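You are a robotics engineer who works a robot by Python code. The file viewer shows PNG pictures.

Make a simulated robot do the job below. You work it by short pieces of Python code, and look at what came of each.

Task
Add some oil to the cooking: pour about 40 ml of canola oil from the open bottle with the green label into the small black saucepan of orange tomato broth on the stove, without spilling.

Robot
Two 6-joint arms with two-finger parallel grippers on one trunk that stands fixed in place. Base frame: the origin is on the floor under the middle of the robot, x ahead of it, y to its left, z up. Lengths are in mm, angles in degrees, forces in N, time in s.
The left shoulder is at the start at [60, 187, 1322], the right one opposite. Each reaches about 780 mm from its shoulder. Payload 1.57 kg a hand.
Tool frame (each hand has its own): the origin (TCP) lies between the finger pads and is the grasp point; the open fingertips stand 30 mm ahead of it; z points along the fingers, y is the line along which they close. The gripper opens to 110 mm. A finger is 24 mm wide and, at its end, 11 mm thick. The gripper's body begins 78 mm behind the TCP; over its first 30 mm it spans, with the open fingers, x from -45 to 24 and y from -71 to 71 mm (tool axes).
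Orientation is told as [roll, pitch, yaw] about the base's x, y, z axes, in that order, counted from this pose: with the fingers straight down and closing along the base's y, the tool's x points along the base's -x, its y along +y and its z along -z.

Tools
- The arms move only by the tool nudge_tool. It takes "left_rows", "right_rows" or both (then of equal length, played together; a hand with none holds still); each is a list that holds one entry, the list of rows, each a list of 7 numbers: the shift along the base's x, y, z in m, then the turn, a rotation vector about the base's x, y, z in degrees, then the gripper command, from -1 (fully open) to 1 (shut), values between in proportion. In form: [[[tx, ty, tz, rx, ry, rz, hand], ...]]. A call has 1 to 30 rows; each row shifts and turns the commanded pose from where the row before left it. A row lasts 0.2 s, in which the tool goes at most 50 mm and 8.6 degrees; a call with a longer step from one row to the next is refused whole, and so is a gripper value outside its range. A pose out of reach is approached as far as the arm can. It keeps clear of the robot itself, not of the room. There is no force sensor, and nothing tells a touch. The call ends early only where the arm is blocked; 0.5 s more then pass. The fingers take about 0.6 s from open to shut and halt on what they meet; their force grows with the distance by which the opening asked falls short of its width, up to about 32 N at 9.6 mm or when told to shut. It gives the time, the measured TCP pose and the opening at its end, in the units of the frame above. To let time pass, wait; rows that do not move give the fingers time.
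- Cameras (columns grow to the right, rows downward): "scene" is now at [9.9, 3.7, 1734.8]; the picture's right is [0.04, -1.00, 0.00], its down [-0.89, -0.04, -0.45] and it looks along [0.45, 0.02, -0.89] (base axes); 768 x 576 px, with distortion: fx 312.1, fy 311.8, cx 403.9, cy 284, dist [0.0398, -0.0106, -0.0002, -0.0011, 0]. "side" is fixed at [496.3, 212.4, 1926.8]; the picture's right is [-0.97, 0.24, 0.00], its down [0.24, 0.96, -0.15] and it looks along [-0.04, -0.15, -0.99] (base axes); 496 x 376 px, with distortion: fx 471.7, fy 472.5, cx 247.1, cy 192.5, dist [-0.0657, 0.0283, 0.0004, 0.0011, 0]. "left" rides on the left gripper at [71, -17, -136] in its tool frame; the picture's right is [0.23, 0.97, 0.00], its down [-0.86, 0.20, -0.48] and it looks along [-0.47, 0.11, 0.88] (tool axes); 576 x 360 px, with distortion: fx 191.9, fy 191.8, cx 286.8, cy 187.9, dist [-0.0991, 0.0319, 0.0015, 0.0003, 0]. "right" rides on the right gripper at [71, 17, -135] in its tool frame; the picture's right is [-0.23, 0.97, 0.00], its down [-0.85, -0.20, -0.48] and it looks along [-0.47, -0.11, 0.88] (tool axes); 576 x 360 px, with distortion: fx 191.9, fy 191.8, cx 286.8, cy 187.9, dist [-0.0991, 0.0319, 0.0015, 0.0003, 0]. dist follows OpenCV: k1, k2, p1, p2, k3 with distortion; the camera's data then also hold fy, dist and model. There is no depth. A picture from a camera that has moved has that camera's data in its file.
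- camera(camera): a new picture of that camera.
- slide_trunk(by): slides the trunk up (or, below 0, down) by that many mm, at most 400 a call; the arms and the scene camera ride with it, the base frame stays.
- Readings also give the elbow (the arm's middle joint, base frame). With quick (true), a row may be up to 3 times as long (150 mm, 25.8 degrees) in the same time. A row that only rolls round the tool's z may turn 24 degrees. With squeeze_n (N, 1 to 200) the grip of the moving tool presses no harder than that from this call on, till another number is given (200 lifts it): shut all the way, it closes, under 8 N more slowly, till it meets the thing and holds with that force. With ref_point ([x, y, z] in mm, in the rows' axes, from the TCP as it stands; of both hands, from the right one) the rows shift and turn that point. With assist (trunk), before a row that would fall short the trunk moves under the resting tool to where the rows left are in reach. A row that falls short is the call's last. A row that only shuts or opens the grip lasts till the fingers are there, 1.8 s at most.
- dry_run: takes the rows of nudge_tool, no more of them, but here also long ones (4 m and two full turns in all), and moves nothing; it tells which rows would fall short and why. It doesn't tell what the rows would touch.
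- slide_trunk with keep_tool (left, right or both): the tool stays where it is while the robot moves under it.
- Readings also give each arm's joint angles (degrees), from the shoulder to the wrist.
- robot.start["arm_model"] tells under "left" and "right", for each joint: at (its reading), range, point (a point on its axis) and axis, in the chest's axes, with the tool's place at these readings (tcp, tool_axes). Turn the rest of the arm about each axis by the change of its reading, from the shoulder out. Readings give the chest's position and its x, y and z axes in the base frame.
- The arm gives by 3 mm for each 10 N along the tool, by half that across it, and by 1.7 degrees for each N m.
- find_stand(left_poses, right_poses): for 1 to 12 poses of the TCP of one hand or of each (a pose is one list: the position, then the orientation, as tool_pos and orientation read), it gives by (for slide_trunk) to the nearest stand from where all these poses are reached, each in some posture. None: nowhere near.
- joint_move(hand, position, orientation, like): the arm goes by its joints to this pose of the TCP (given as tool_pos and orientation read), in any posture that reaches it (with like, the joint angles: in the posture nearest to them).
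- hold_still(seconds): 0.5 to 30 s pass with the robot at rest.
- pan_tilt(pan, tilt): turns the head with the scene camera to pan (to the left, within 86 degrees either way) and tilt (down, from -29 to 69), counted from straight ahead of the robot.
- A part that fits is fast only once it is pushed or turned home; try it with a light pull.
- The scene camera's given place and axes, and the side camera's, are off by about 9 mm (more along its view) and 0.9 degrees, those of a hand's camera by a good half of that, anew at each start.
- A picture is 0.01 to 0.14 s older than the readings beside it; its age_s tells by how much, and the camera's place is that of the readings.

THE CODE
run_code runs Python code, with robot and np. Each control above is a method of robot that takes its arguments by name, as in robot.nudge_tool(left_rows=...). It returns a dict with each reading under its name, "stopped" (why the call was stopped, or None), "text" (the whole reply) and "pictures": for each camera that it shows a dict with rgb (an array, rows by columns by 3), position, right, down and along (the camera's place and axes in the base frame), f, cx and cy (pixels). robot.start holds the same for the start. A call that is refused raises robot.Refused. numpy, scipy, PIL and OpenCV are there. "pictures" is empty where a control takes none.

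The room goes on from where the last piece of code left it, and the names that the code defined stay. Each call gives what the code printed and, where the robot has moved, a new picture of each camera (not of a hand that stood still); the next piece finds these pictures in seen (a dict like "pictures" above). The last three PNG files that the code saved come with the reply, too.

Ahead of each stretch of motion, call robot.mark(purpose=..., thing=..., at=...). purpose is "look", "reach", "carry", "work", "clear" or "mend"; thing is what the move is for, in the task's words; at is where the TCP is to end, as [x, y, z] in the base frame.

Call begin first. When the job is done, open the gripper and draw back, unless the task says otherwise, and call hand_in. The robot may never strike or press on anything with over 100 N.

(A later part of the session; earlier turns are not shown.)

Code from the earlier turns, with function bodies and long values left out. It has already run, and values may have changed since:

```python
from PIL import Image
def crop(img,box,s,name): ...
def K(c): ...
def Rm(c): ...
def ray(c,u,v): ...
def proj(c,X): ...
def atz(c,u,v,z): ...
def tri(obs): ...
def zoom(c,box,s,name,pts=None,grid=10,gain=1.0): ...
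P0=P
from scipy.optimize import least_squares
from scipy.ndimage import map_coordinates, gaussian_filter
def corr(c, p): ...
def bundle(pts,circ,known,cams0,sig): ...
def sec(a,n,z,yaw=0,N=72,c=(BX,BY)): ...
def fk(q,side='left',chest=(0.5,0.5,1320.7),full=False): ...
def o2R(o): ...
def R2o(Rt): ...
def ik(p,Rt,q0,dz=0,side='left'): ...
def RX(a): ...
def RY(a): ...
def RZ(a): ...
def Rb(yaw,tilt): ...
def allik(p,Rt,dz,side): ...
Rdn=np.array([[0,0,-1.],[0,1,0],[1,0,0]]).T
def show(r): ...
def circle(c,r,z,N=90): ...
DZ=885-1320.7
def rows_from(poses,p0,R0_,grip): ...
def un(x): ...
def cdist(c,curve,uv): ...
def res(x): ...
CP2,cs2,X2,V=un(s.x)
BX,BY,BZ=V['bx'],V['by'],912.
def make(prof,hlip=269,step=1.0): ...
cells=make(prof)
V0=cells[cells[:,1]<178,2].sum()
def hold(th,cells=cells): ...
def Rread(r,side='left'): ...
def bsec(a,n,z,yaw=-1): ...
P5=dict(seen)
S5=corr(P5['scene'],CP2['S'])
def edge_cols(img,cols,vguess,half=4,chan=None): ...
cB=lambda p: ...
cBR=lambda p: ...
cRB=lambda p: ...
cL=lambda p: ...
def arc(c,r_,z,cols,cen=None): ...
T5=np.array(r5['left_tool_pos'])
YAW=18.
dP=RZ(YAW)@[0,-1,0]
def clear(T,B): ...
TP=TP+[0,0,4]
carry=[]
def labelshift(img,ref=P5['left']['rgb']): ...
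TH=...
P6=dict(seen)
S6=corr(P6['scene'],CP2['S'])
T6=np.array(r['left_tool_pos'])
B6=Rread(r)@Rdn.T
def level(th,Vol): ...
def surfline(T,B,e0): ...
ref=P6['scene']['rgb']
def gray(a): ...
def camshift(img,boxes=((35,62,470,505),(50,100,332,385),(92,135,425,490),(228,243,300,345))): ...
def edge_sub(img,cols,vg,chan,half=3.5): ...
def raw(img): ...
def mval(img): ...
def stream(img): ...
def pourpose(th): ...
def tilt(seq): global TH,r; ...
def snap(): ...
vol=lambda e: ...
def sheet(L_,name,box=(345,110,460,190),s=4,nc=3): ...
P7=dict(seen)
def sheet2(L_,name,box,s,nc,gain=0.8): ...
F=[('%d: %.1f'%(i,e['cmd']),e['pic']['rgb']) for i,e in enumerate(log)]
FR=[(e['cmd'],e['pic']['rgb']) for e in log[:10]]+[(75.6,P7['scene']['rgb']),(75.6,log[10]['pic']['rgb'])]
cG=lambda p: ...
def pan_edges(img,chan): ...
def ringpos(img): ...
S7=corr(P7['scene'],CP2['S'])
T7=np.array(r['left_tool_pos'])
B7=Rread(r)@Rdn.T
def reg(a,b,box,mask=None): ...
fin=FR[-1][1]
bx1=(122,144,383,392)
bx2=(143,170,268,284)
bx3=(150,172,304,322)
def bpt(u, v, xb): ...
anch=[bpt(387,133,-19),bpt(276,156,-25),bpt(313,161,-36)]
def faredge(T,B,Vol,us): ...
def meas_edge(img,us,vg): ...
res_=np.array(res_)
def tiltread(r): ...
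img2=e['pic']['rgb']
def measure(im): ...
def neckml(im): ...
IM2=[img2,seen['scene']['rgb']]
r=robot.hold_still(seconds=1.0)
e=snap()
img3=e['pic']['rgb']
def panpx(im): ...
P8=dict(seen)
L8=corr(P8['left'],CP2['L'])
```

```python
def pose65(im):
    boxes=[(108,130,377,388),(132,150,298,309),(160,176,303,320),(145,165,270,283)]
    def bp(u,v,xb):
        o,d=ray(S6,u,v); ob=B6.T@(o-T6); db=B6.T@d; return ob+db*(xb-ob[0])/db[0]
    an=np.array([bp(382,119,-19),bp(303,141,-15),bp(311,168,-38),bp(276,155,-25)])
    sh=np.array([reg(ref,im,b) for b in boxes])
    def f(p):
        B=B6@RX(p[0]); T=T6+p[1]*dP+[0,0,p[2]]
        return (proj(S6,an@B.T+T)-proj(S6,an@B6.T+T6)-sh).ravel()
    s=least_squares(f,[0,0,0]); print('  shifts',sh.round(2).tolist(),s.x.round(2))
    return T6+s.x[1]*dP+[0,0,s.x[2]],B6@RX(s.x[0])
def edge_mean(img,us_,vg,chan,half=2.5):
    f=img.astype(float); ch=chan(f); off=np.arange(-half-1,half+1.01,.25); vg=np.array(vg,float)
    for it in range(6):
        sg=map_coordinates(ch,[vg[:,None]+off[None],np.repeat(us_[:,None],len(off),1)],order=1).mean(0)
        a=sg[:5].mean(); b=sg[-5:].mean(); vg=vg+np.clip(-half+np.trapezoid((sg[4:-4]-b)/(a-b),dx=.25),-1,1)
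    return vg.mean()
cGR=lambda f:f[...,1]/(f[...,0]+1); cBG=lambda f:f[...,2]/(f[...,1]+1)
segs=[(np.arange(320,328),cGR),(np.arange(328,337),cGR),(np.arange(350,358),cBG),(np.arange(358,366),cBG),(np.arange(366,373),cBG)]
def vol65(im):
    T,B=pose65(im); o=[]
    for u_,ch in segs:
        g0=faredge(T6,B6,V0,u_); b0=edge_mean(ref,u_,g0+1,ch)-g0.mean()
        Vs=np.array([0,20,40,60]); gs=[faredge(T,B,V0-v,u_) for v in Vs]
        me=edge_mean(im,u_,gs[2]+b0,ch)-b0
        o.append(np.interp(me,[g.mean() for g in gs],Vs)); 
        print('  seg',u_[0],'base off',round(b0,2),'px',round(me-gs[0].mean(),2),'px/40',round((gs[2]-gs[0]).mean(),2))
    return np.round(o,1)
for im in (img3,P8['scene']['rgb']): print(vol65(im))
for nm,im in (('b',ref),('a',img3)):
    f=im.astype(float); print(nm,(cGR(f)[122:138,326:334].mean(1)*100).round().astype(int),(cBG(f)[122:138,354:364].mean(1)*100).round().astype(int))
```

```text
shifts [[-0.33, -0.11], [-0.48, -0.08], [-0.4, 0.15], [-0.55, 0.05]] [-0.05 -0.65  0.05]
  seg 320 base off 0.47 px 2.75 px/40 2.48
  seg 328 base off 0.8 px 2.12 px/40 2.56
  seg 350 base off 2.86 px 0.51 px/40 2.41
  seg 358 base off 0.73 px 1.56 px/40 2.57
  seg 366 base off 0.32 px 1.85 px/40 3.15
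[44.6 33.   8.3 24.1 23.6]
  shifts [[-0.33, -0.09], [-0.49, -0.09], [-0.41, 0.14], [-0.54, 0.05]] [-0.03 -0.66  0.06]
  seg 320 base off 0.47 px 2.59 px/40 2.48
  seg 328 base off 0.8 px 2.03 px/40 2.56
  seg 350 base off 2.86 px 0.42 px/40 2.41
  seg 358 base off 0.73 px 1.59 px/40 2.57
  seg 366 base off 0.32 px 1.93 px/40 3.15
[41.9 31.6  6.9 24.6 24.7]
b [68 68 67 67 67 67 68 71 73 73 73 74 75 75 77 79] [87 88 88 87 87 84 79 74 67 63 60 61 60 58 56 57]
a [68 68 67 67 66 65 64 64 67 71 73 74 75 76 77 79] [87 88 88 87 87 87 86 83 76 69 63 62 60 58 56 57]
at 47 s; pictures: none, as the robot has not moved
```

```python
extra_=[robot.camera(camera='scene')['pictures']['scene']['rgb'] for i in range(3)]
aft=np.mean([x.astype(float) for x in [img3,P8['scene']['rgb']]+extra_],0); bef=ref.astype(float)
print([np.abs(x.astype(float)-P8['scene']['rgb']).mean().round(2) for x in extra_+[img3]])
box=(305,112,392,150)
def big(a,s=16): 
    im=Image.fromarray(np.clip(a,0,255).astype(np.uint8)).crop(box); return im.resize((im.width*s,im.height*s),Image.BICUBIC)
def sat(a):
    l=a.mean(2,keepdims=True); return 140+(a/(l+1)-1)*260
d=128+(aft-bef)*3.5
ims=[big(sat(bef)),big(sat(aft)),big(d)]
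o=Image.new('RGB',(ims[0].width,ims[0].height*3))
for k in range(3): o.paste(ims[k],(0,k*ims[0].height))
o.save('a.png')
for u0 in (314,320,326,332,348,354,360,366):
    print(u0)
    for nm,a in (('b',bef),('a',aft)):
        p=a[123:139,u0:u0+6].mean(1)
        print(' ',nm,'G' if u0<340 else 'B',p[:,1 if u0<340 else 2].round().astype(int),' R',p[:,0].round().astype(int))
```

```text
[np.float64(0.8), np.float64(0.8), np.float64(0.8), np.float64(0.8)]
314
  b G [132 130 128 120 114 112 112 116 126 128 128 126 124 123 126 126]  R [196 188 177 164 158 155 154 157 166 168 168 166 163 162 166 164]
  a G [132 130 127 118 114 112 110 109 110 118 128 127 124 124 128 128]  R [193 185 175 161 157 156 156 155 156 162 170 168 165 164 168 168]
320
  b G [119 114 114 114 114 114 119 127 128 126 127 128 128 129 131 132]  R [164 161 162 162 162 162 166 172 172 170 171 172 173 174 177 177]
  a G [117 114 113 113 114 114 112 111 113 124 127 129 130 131 132 133]  R [162 161 162 163 165 165 164 162 163 171 172 173 175 176 177 178]
326
  b G [111 111 110 111 110 113 125 130 131 130 132 134 135 135 148 169]  R [162 163 163 164 164 165 175 178 177 176 178 179 180 180 192 209]
  a G [111 112 111 111 110 107 106 111 126 131 133 134 135 138 149 167]  R [163 164 164 165 165 164 163 166 177 179 180 180 181 183 192 209]
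332
  b G [108 107 105 106 110 124 133 134 136 138 143 157 174 192 198 190]  R [163 163 164 165 166 177 183 184 184 184 190 202 217 231 236 228]
  a G [108 106 105 106 106 107 110 124 135 138 144 158 175 192 198 191]  R [164 164 165 166 167 167 168 178 186 186 190 202 217 232 237 229]
348
  b B [ 87  99 101 109 118 131 137 133 117 104  98  87  78  80  81  81]  R [204 209 200 198 202 209 211 204 190 181 179 172 165 169 171 171]
  a B [ 87  99 101 111 125 137 139 133 114 102  98  86  78  80  80  80]  R [204 208 200 198 201 204 203 199 186 179 179 171 166 170 171 171]
354
  b B [143 144 137 139 135 134 122 104  92  85  89  88  79  73  78  77]  R [184 184 177 180 183 192 190 179 172 168 173 174 167 162 169 168]
  a B [143 143 137 140 140 139 126 109  97  87  89  88  79  72  78  77]  R [184 184 177 180 180 181 175 169 169 167 173 174 168 162 169 168]
360
  b B [163 156 145 139 134 120 116 100  87  85  89  87  85  85  86  81]  R [204 197 185 180 179 174 182 177 168 169 174 173 172 172 174 169]
  a B [166 161 145 137 134 125 121 106  95  92  91  87  85  85  86  80]  R [208 202 186 177 175 166 166 159 161 168 174 172 171 171 172 167]
366
  b B [184 159 141 136 128 118 120 115  96  84  80  86  85  84  82  84]  R [222 199 182 178 170 166 175 183 174 168 168 173 173 172 171 171]
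  a B [180 152 136 133 127 121 126 120 100  88  85  89  86  83  81  82]  R [218 192 176 174 168 162 168 165 151 150 158 169 170 169 168 169]
at 47 s; pictures: a.png
```

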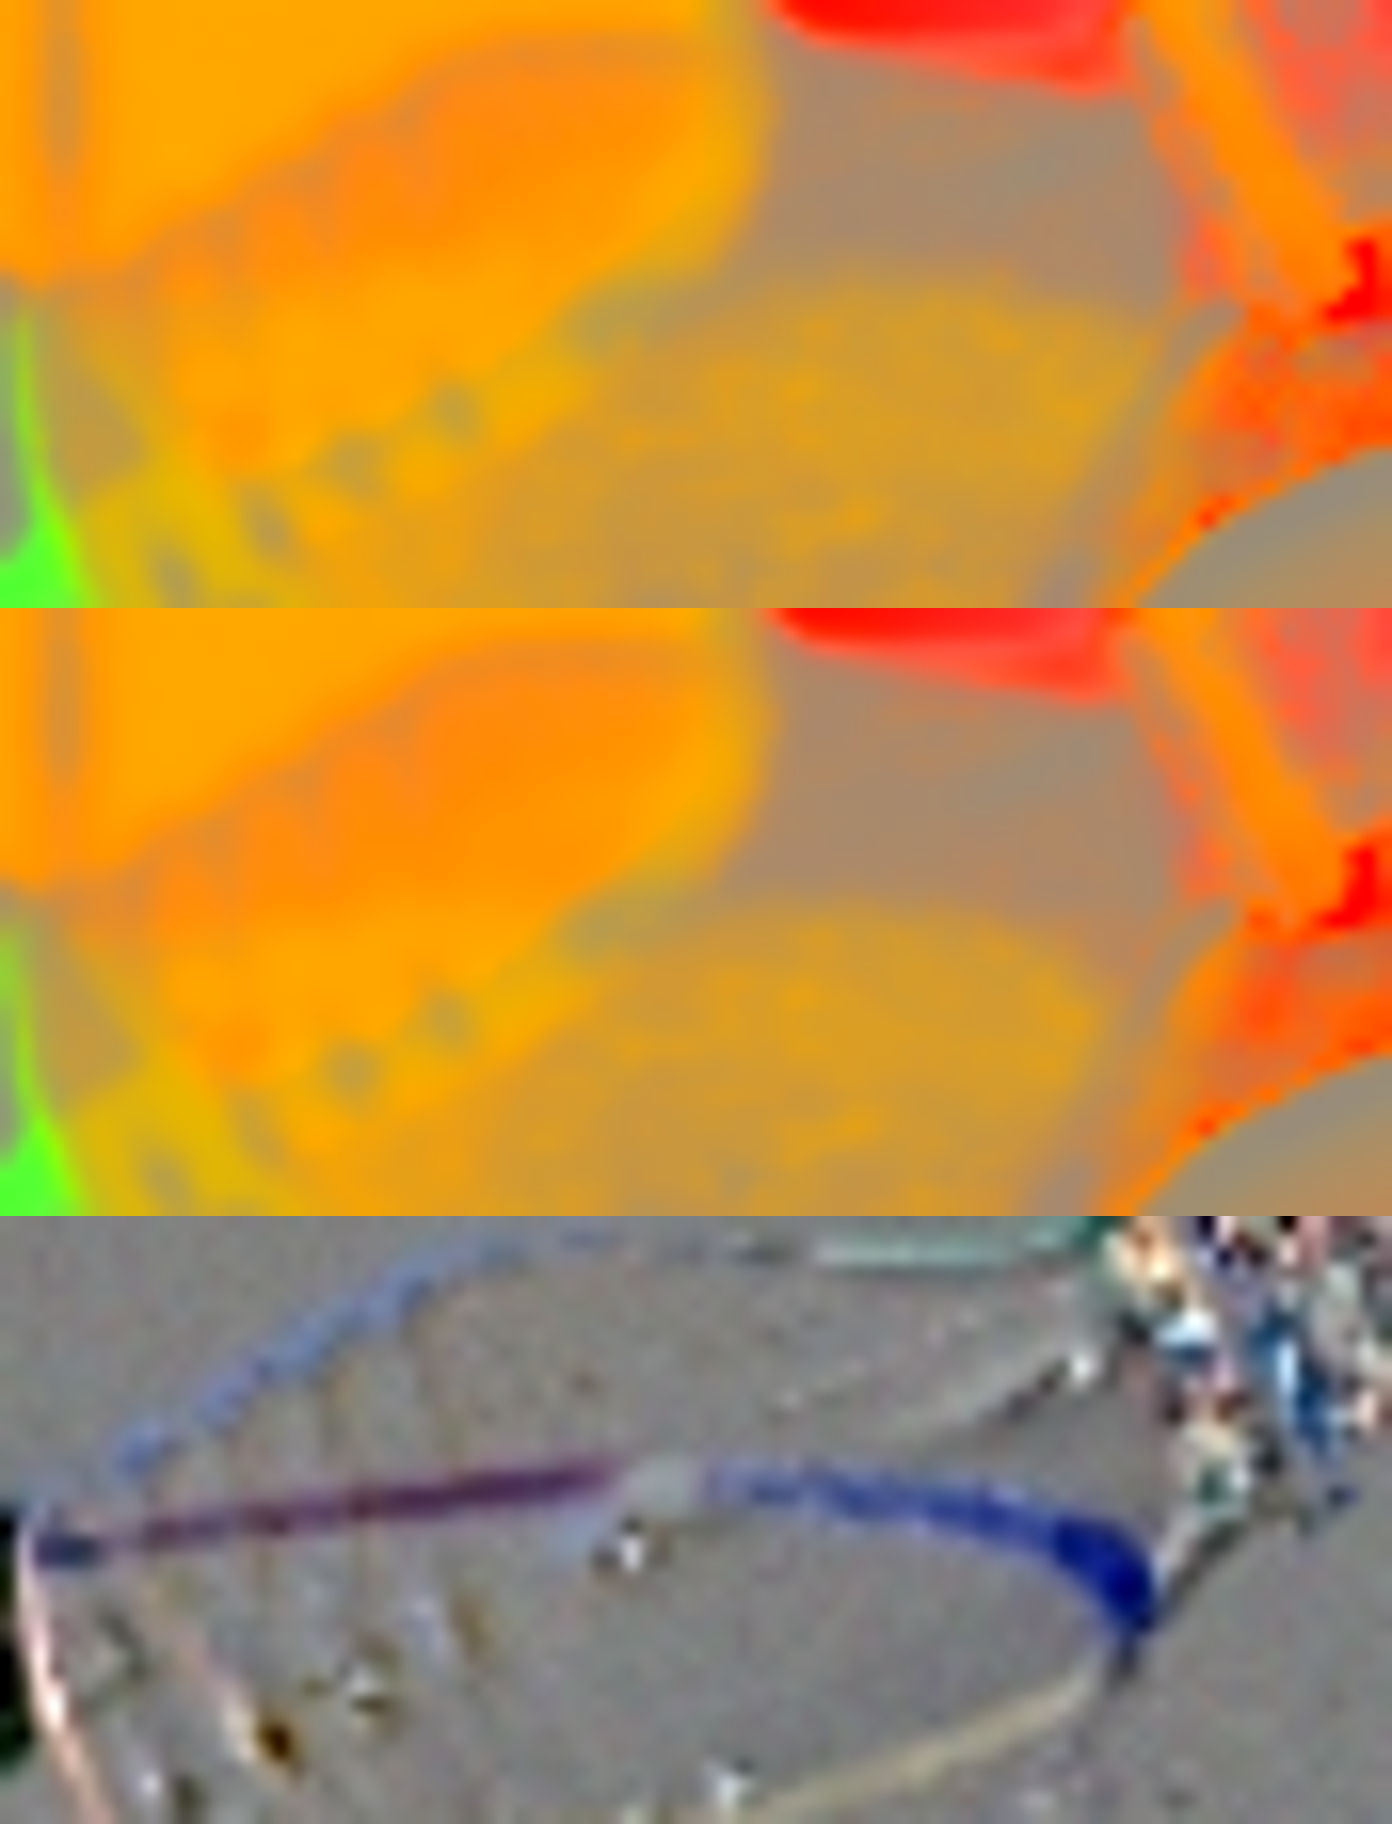

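```python
robot.mark(purpose='work',thing='pour canola oil into the small saucepan',at=pourpose(80.1)[0].round().tolist())
ra=tilt([66.2,68.2,70.4,72.5,74.3,75.7,76.8,77.8,78.8,79.6,80.1])
tha=tiltread(ra)
N=int(np.clip(round(5-(tha-79.8)*12),1,9))
rb=tilt([80.1]*N+[78.1,76.5,75.6])
print(tha,N,ra['time_s'],rb['time_s']); show(rb)
r=robot.hold_still(seconds=0.8)
img4=snap()['pic']['rgb']
print(measure(img4),'neck',neckml(img4))
sheet2([('32 ml',IM2[-1]),('now',img4)],'a.png',(312,118,458,185),8,1,gain=0.9)
```

```text
80.00000000000001 3 49.6 51.5
stopped None; time_s 51.5; left_tool_pos [522.2, 220.5, 1026.4]; left_orientation [90.0, -14.4, -72.2]; left_gripper_width 76.9; left_joint angles [-10.4, -1.5, 0.0, 134.2, 38.3, -49.7, -102.7]; right_tool_pos [395.2, -93.8, 1014.5]; chest position [1.5, 0.3, 885.9]; 
{'pan px B': 1.29, 'pan px chroma': 1.3, 'tilt': 75.67, 'body ml': 39.93, 'spot': 78.71} neck 51.6
at 53 s; pictures: scene, left, side, a.png
```

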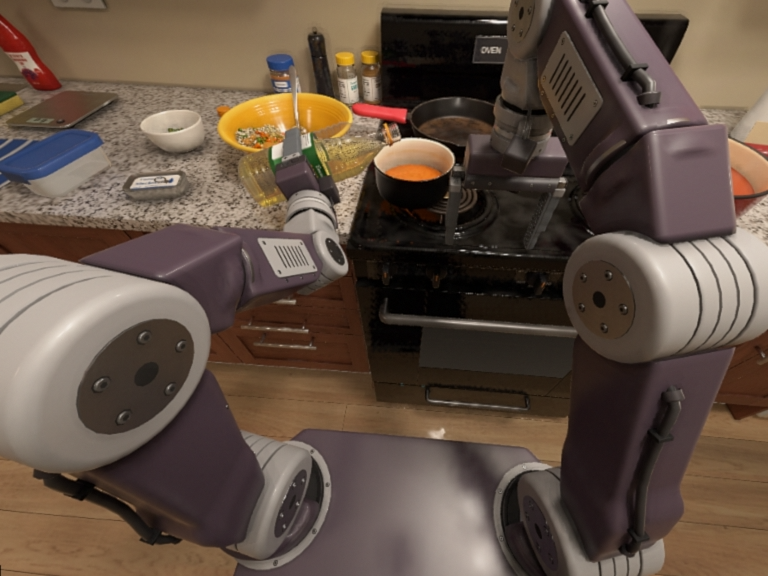

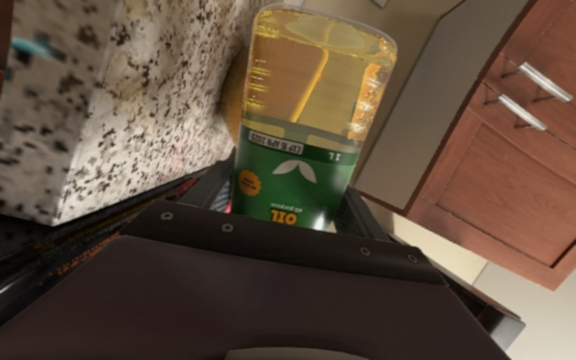

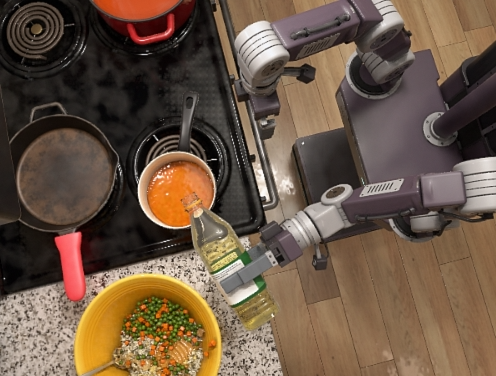

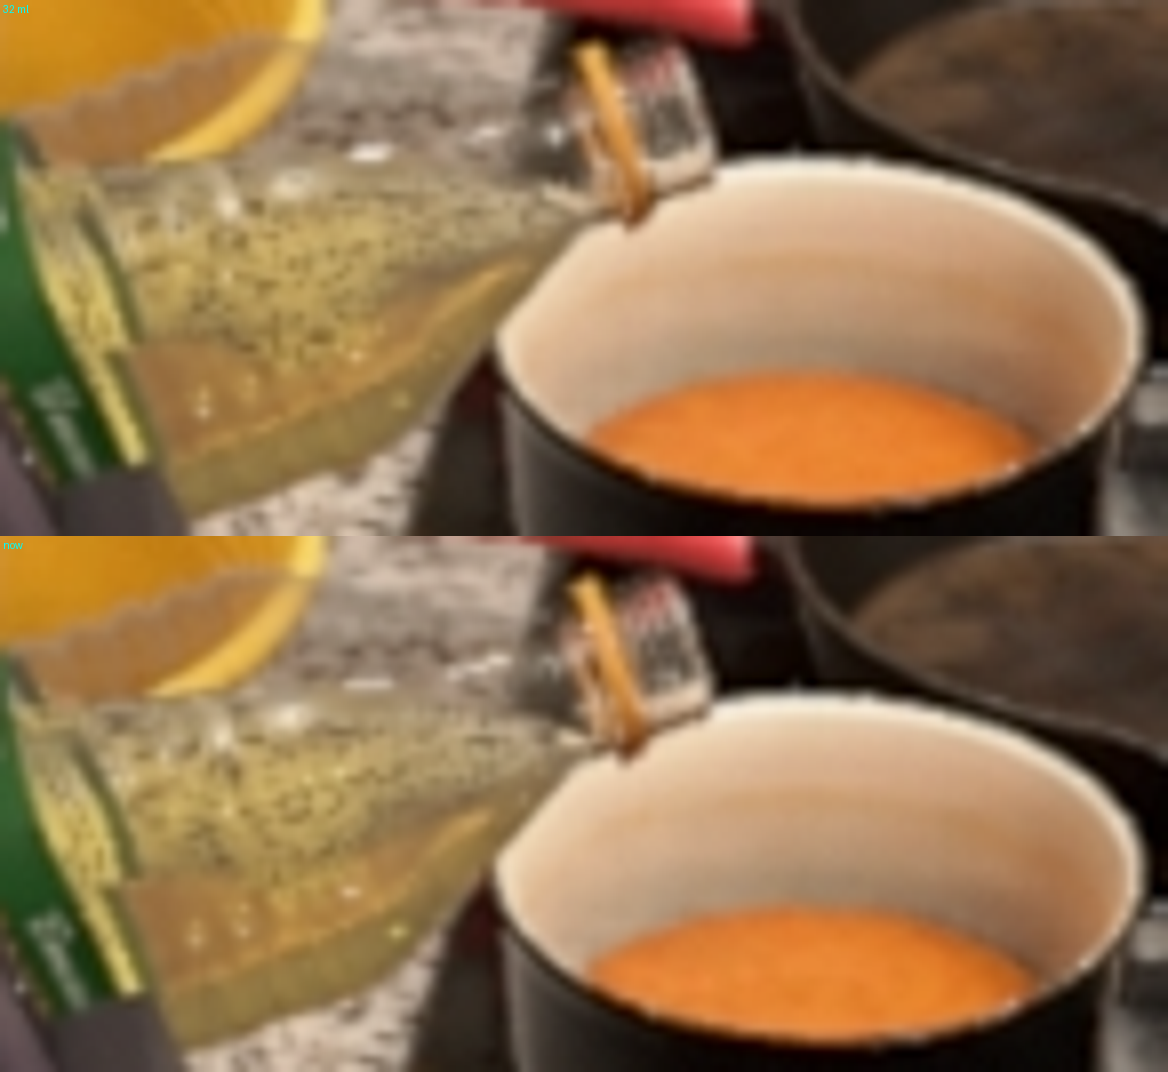

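```python
back=[pourpose(74),pourpose(71),pourpose(67)]
for th,dzl in [(62,13.5),(57,16.5),(51.5,20),(46,22.5),(40.5,24.3),(35,26),(29.5,27),(24,28),(19,28.5),(14,28),(9.5,26.5),(5.5,24),(2.5,20.5),(0.7,16),(0,11),(0,6),(0,2.5),(0,0.7),(0,-0.3)]:
    w=np.clip(th/55,0,1); w=1-(1-w)**1.5
    T=np.r_[T5[:2]+(TP[:2]-T5[:2])*w,T5[2]+dzl+(TP[2]-T5[2]-12)*w]
    back.append((T,Rb(-1.2+(YAW+1.2)*w,th)@Rdn))
print([tuple(clear(T,Rt@Rdn.T).values()) for T,Rt in back][::3])
rows=rows_from(back,*pourpose(TH),1)
robot.mark(purpose='carry',thing='bottle of canola oil back to its place',at=T5.tolist())
r=robot.nudge_tool(left_rows=[rows]); show(r); print(T5, Rread(r))
```

```text
[(np.float64(34.0), np.float64(14.0), np.float64(46.0)), (np.float64(34.0), np.float64(35.0), np.float64(37.0)), (np.float64(32.0), np.float64(63.0), np.float64(31.0)), (np.float64(28.0), np.float64(82.0), np.float64(25.0)), (np.float64(23.0), np.float64(88.0), np.float64(24.0)), (np.float64(21.0), np.float64(86.0), np.float64(20.0)), (np.float64(20.0), np.float64(85.0), np.float64(6.0)), (np.float64(20.0), np.float64(85.0), np.float64(-0.0))]
stopped None; time_s 57.3; left_tool_pos [532.5, 231.0, 1012.4]; left_orientation [-54.9, -90.0, 53.7]; left_gripper_width 76.7; left_joint angles [11.9, 0.1, 0.0, 136.1, -17.7, -47.6, 12.2]; right_tool_pos [395.3, -93.7, 1014.4]; chest position [1.6, 0.5, 885.9]; 
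[ 531.7  229.9 1012.2] [[-0.    0.02  1.  ]
 [-0.    1.   -0.02]
 [-1.   -0.   -0.  ]]
at 57 s; pictures: scene, left, side
```

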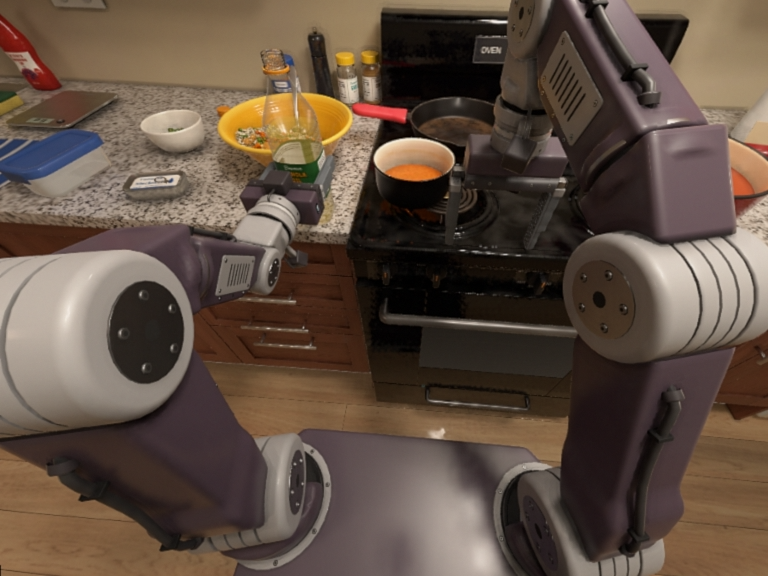

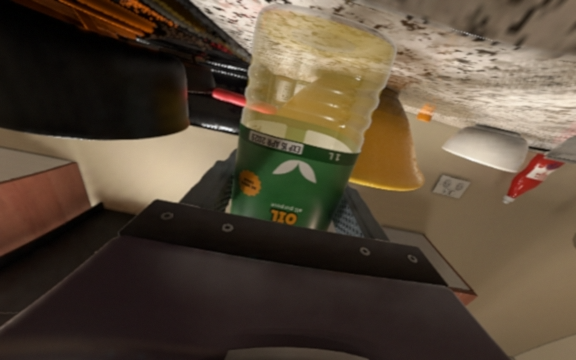

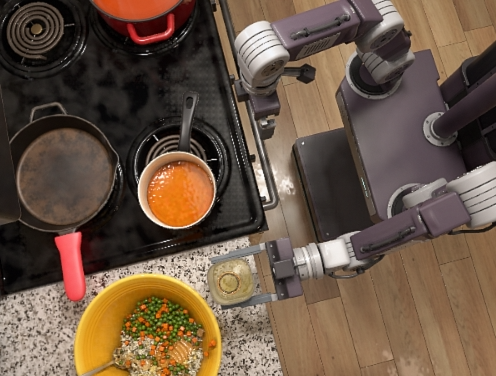

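```python
P9=dict(seen); A9=P9['scene']['rgb']; A5i=P5['scene']['rgb']
sheet2([('before',A5i),('after',A9)],'a.png',(252,42,332,150),9,2,gain=1.0)
print('ring',reg(A5i,A9,(64,76,262,292)),'label',reg(A5i,A9,(155,172,285,322)),'bowl',reg(A5i,A9,(88,100,310,345)))
for u0 in (276,282,288,299,303):
    for nm,a in (('b',A5i),('a',A9)):
        print(u0,nm,(a[106:122,u0:u0+4,1].astype(float)/a[106:122,u0:u0+4,0]*1000).mean(1).round().astype(int))
dd=[]
for u_ in (np.arange(280,286),np.arange(286,292),np.arange(299,305)):
    b=edge_mean(A5i,u_,np.full(len(u_),111.2),cGR,2.0); a=edge_mean(A9,u_,np.full(len(u_),116.),cGR,2.0); dd.append(a-b); print(u_[0],round(b,2),round(a,2),round(a-b,2))
pf=lambda z:proj(S5,[[BX+39,BY,z]])[0]
print('px/mm',pf(1085)-pf(1086),'area',cells[(cells[:,1]>170)&(cells[:,1]<178),2].sum()/8)
print('pan',panpx(A9))
```

```text
ring [-1.5 -0.4] label [-1.02 -0.15] bowl [-0.1  -0.22]
276 b [731 770 786 773 792 796 769 753 750 751 760 767 770 774 778 780]
276 a [739 782 795 790 807 789 748 727 718 721 732 748 758 768 773 775]
282 b [702 708 711 709 711 719 731 738 740 743 743 746 747 751 759 762]
282 a [700 702 707 705 700 695 696 696 699 708 723 737 743 752 756 761]
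288 b [695 692 692 691 695 712 730 739 739 736 737 737 736 736 738 743]
288 a [700 695 694 691 689 690 685 688 688 694 710 728 737 741 738 742]
299 b [675 676 675 673 677 700 729 740 745 743 745 748 752 752 755 758]
299 a [681 685 681 674 670 669 670 673 681 689 709 734 746 748 754 754]
303 b [684 686 687 683 685 697 717 729 734 732 734 733 734 735 739 744]
303 a [695 693 690 691 693 695 692 686 688 688 693 714 727 731 734 738]
280 111.81 116.39 4.58
286 111.26 116.18 4.92
299 111.39 116.3 4.91
px/mm [0.15 0.63] area 5.393139624744381
pan [1.424, 1.448]
at 57 s; pictures: a.png
```

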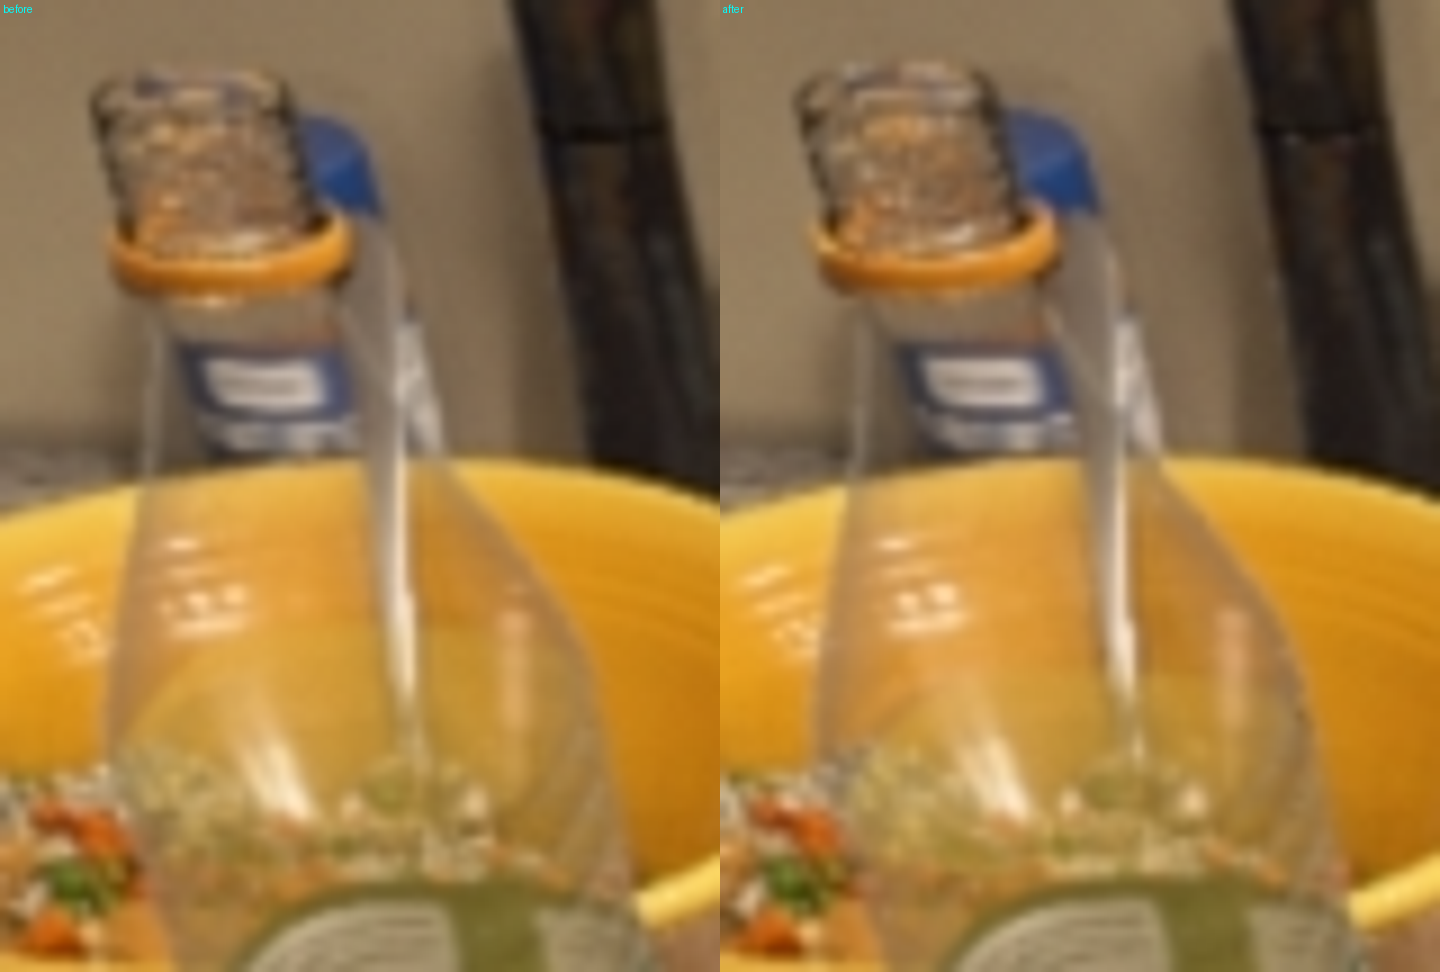

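```python
Tn=np.array(r['left_tool_pos']); An=RZ(-1.2)@Rdn
poses=[];q=np.array(r['left_joint angles'],float)
for p_,x,z,yw in [(2,528.5,1013.5,0),(5,522,1015,2.3),(9,514,1016.5,4.2),(14,503,1018,5.1),(20,490.5,1020,5.1),(27,477.5,1023,5.1),(34,465,1026,5.1),(41,452,1029,5.1),(48,439,1032,5.1),(55,427,1035,5.1),(62,416,1038,5.1),(68,407,1040,5.1),(72,402,1041,5.1),(74,400,1042,5.1)]:
    y=187.4+(x-59.3)*np.tan(np.radians(5.15))
    Rt=RZ(yw)@RY(p_)@Rdn; poses.append(([x,y,z],Rt))
    q,e=ik(np.array([x,y,z]),Rt,q,DZ+1)
    print(p_,np.round([x,y,z]),q.round())
rows=[[0,0,0,0,0,0,-1]]+rows_from(poses,Tn,An,-1)
d=robot.dry_run(left_rows=[rows]); print(d['text'])
if 'every row is in reach' in d['text']:
    robot.mark(purpose='clear',thing='bottle of canola oil',at=[400,218,1042])
    r=robot.nudge_tool(left_rows=[rows]); show(r)
```

```text
2 [ 528.  230. 1014.] [ 11.  -1.   0. 135. -16. -43.  11.]
5 [ 522.  229. 1015.] [  8.  -5.   0. 135. -10. -36.   8.]
9 [ 514.  228. 1016.] [  6.  -8.   0. 134.  -4. -27.   4.]
14 [ 503.  227. 1018.] [  5. -12.   0. 131.  -0. -16.   0.]
20 [ 490.  226. 1020.] [  5. -15.   0. 128.  -2.  -3.   2.]
27 [ 478.  225. 1023.] [  5. -16.   0. 122.   1.  11.  -1.]
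34 [ 465.  224. 1026.] [  5. -16.   0. 116.   0.  25.  -0.]
41 [ 452.  223. 1029.] [  5. -15.   0. 109.   0.  37.  -0.]
48 [ 439.  222. 1032.] [  5. -13.   0. 101.   0.  50.  -0.]
55 [ 427.  221. 1035.] [  5. -10.   0.  94.   0.  61.  -0.]
62 [ 416.  220. 1038.] [ 5. -6.  0. 86.  0. 72. -0.]
68 [ 407.  219. 1040.] [ 5. -2.  0. 79.  0. 82. -0.]
72 [ 402.  218. 1041.] [ 5.  1.  0. 74.  0. 88. -0.]
74 [ 400.  218. 1042.] [ 5.  2.  0. 71.  0. 91. -0.]
every row is in reach
stopped None; time_s 61.9; left_tool_pos [400.2, 217.5, 1041.1]; left_orientation [0.4, -16.2, 5.3]; left_gripper_width 109.5; left_joint angles [4.9, 1.5, 0.0, 71.6, -0.4, 90.6, 0.3]; right_tool_pos [394.4, -94.9, 1013.8]; chest position [1.2, 0.8, 885.9];
at 62 s; pictures: scene, left, side
```

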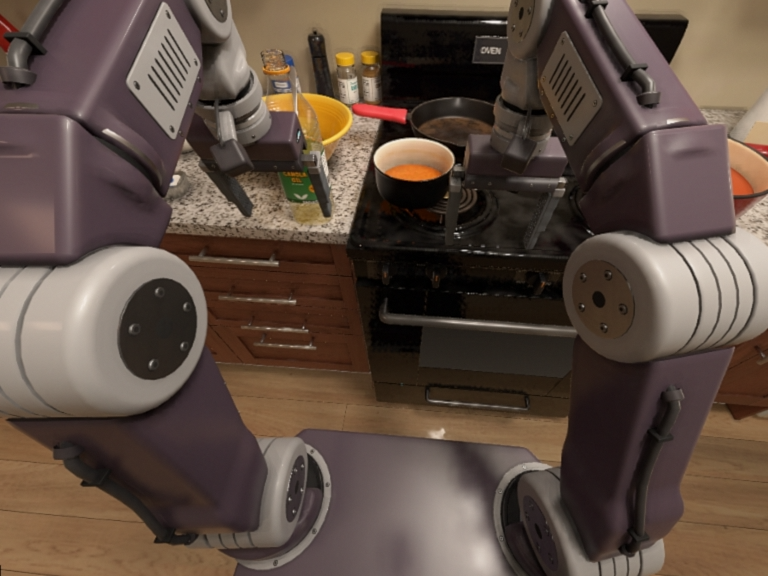

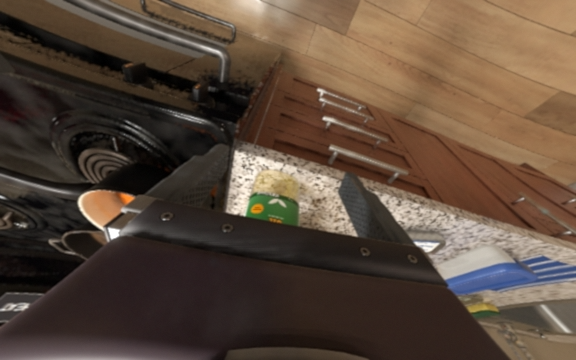

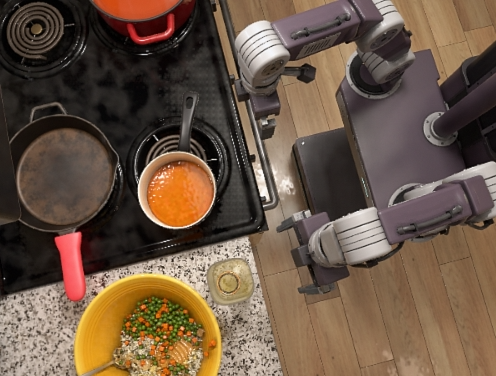

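```python
sheet2([('start',P0['side']['rgb']),('end',seen['side']['rgb'])],'a.png',(110,110,280,330),5,2,gain=0.65)
print('bottle',reg(P0['side']['rgb'],seen['side']['rgb'],(268,296,214,242)),'pan handle',reg(P0['side']['rgb'],seen['side']['rgb'],(90,150,175,200)),'bowl',reg(P0['side']['rgb'],seen['side']['rgb'],(280,370,80,200)))
```

```text
bottle [-0.26  0.83] pan handle [0.01 0.01] bowl [0.   0.05]
at 62 s; pictures: a.png
```

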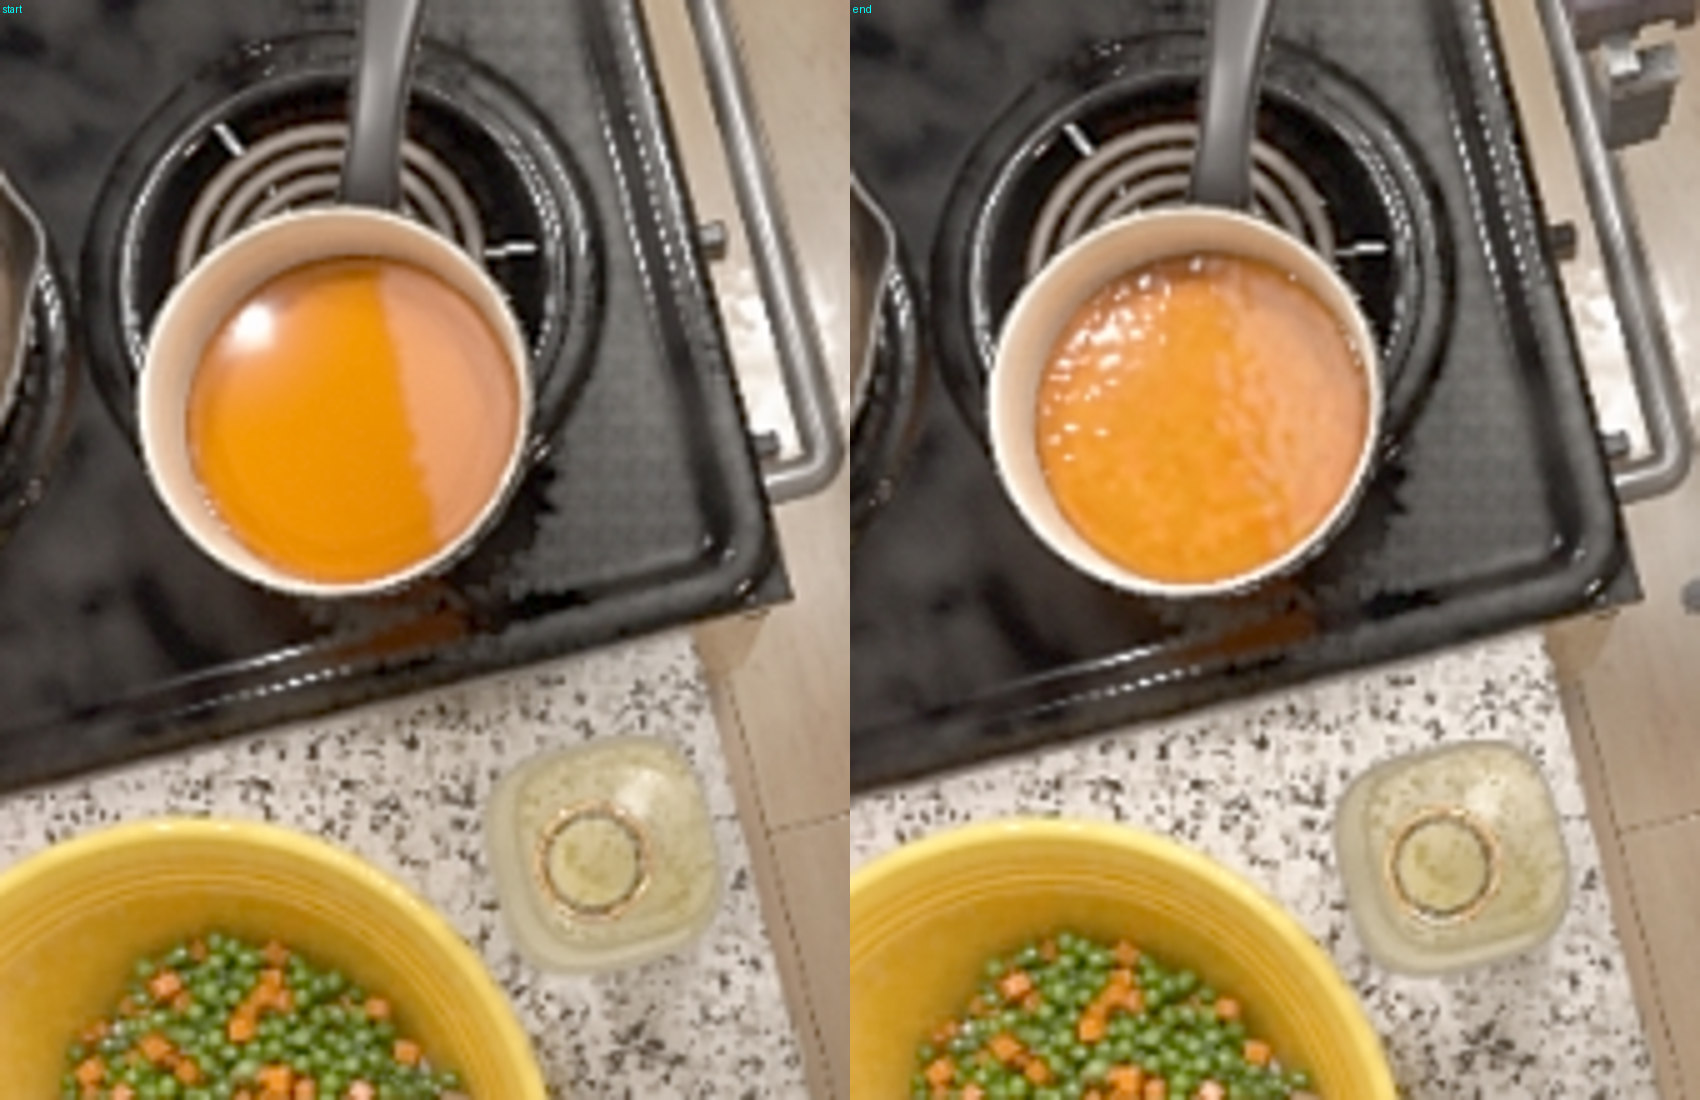

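Request:
hand_in()

```text
Handed in.
```

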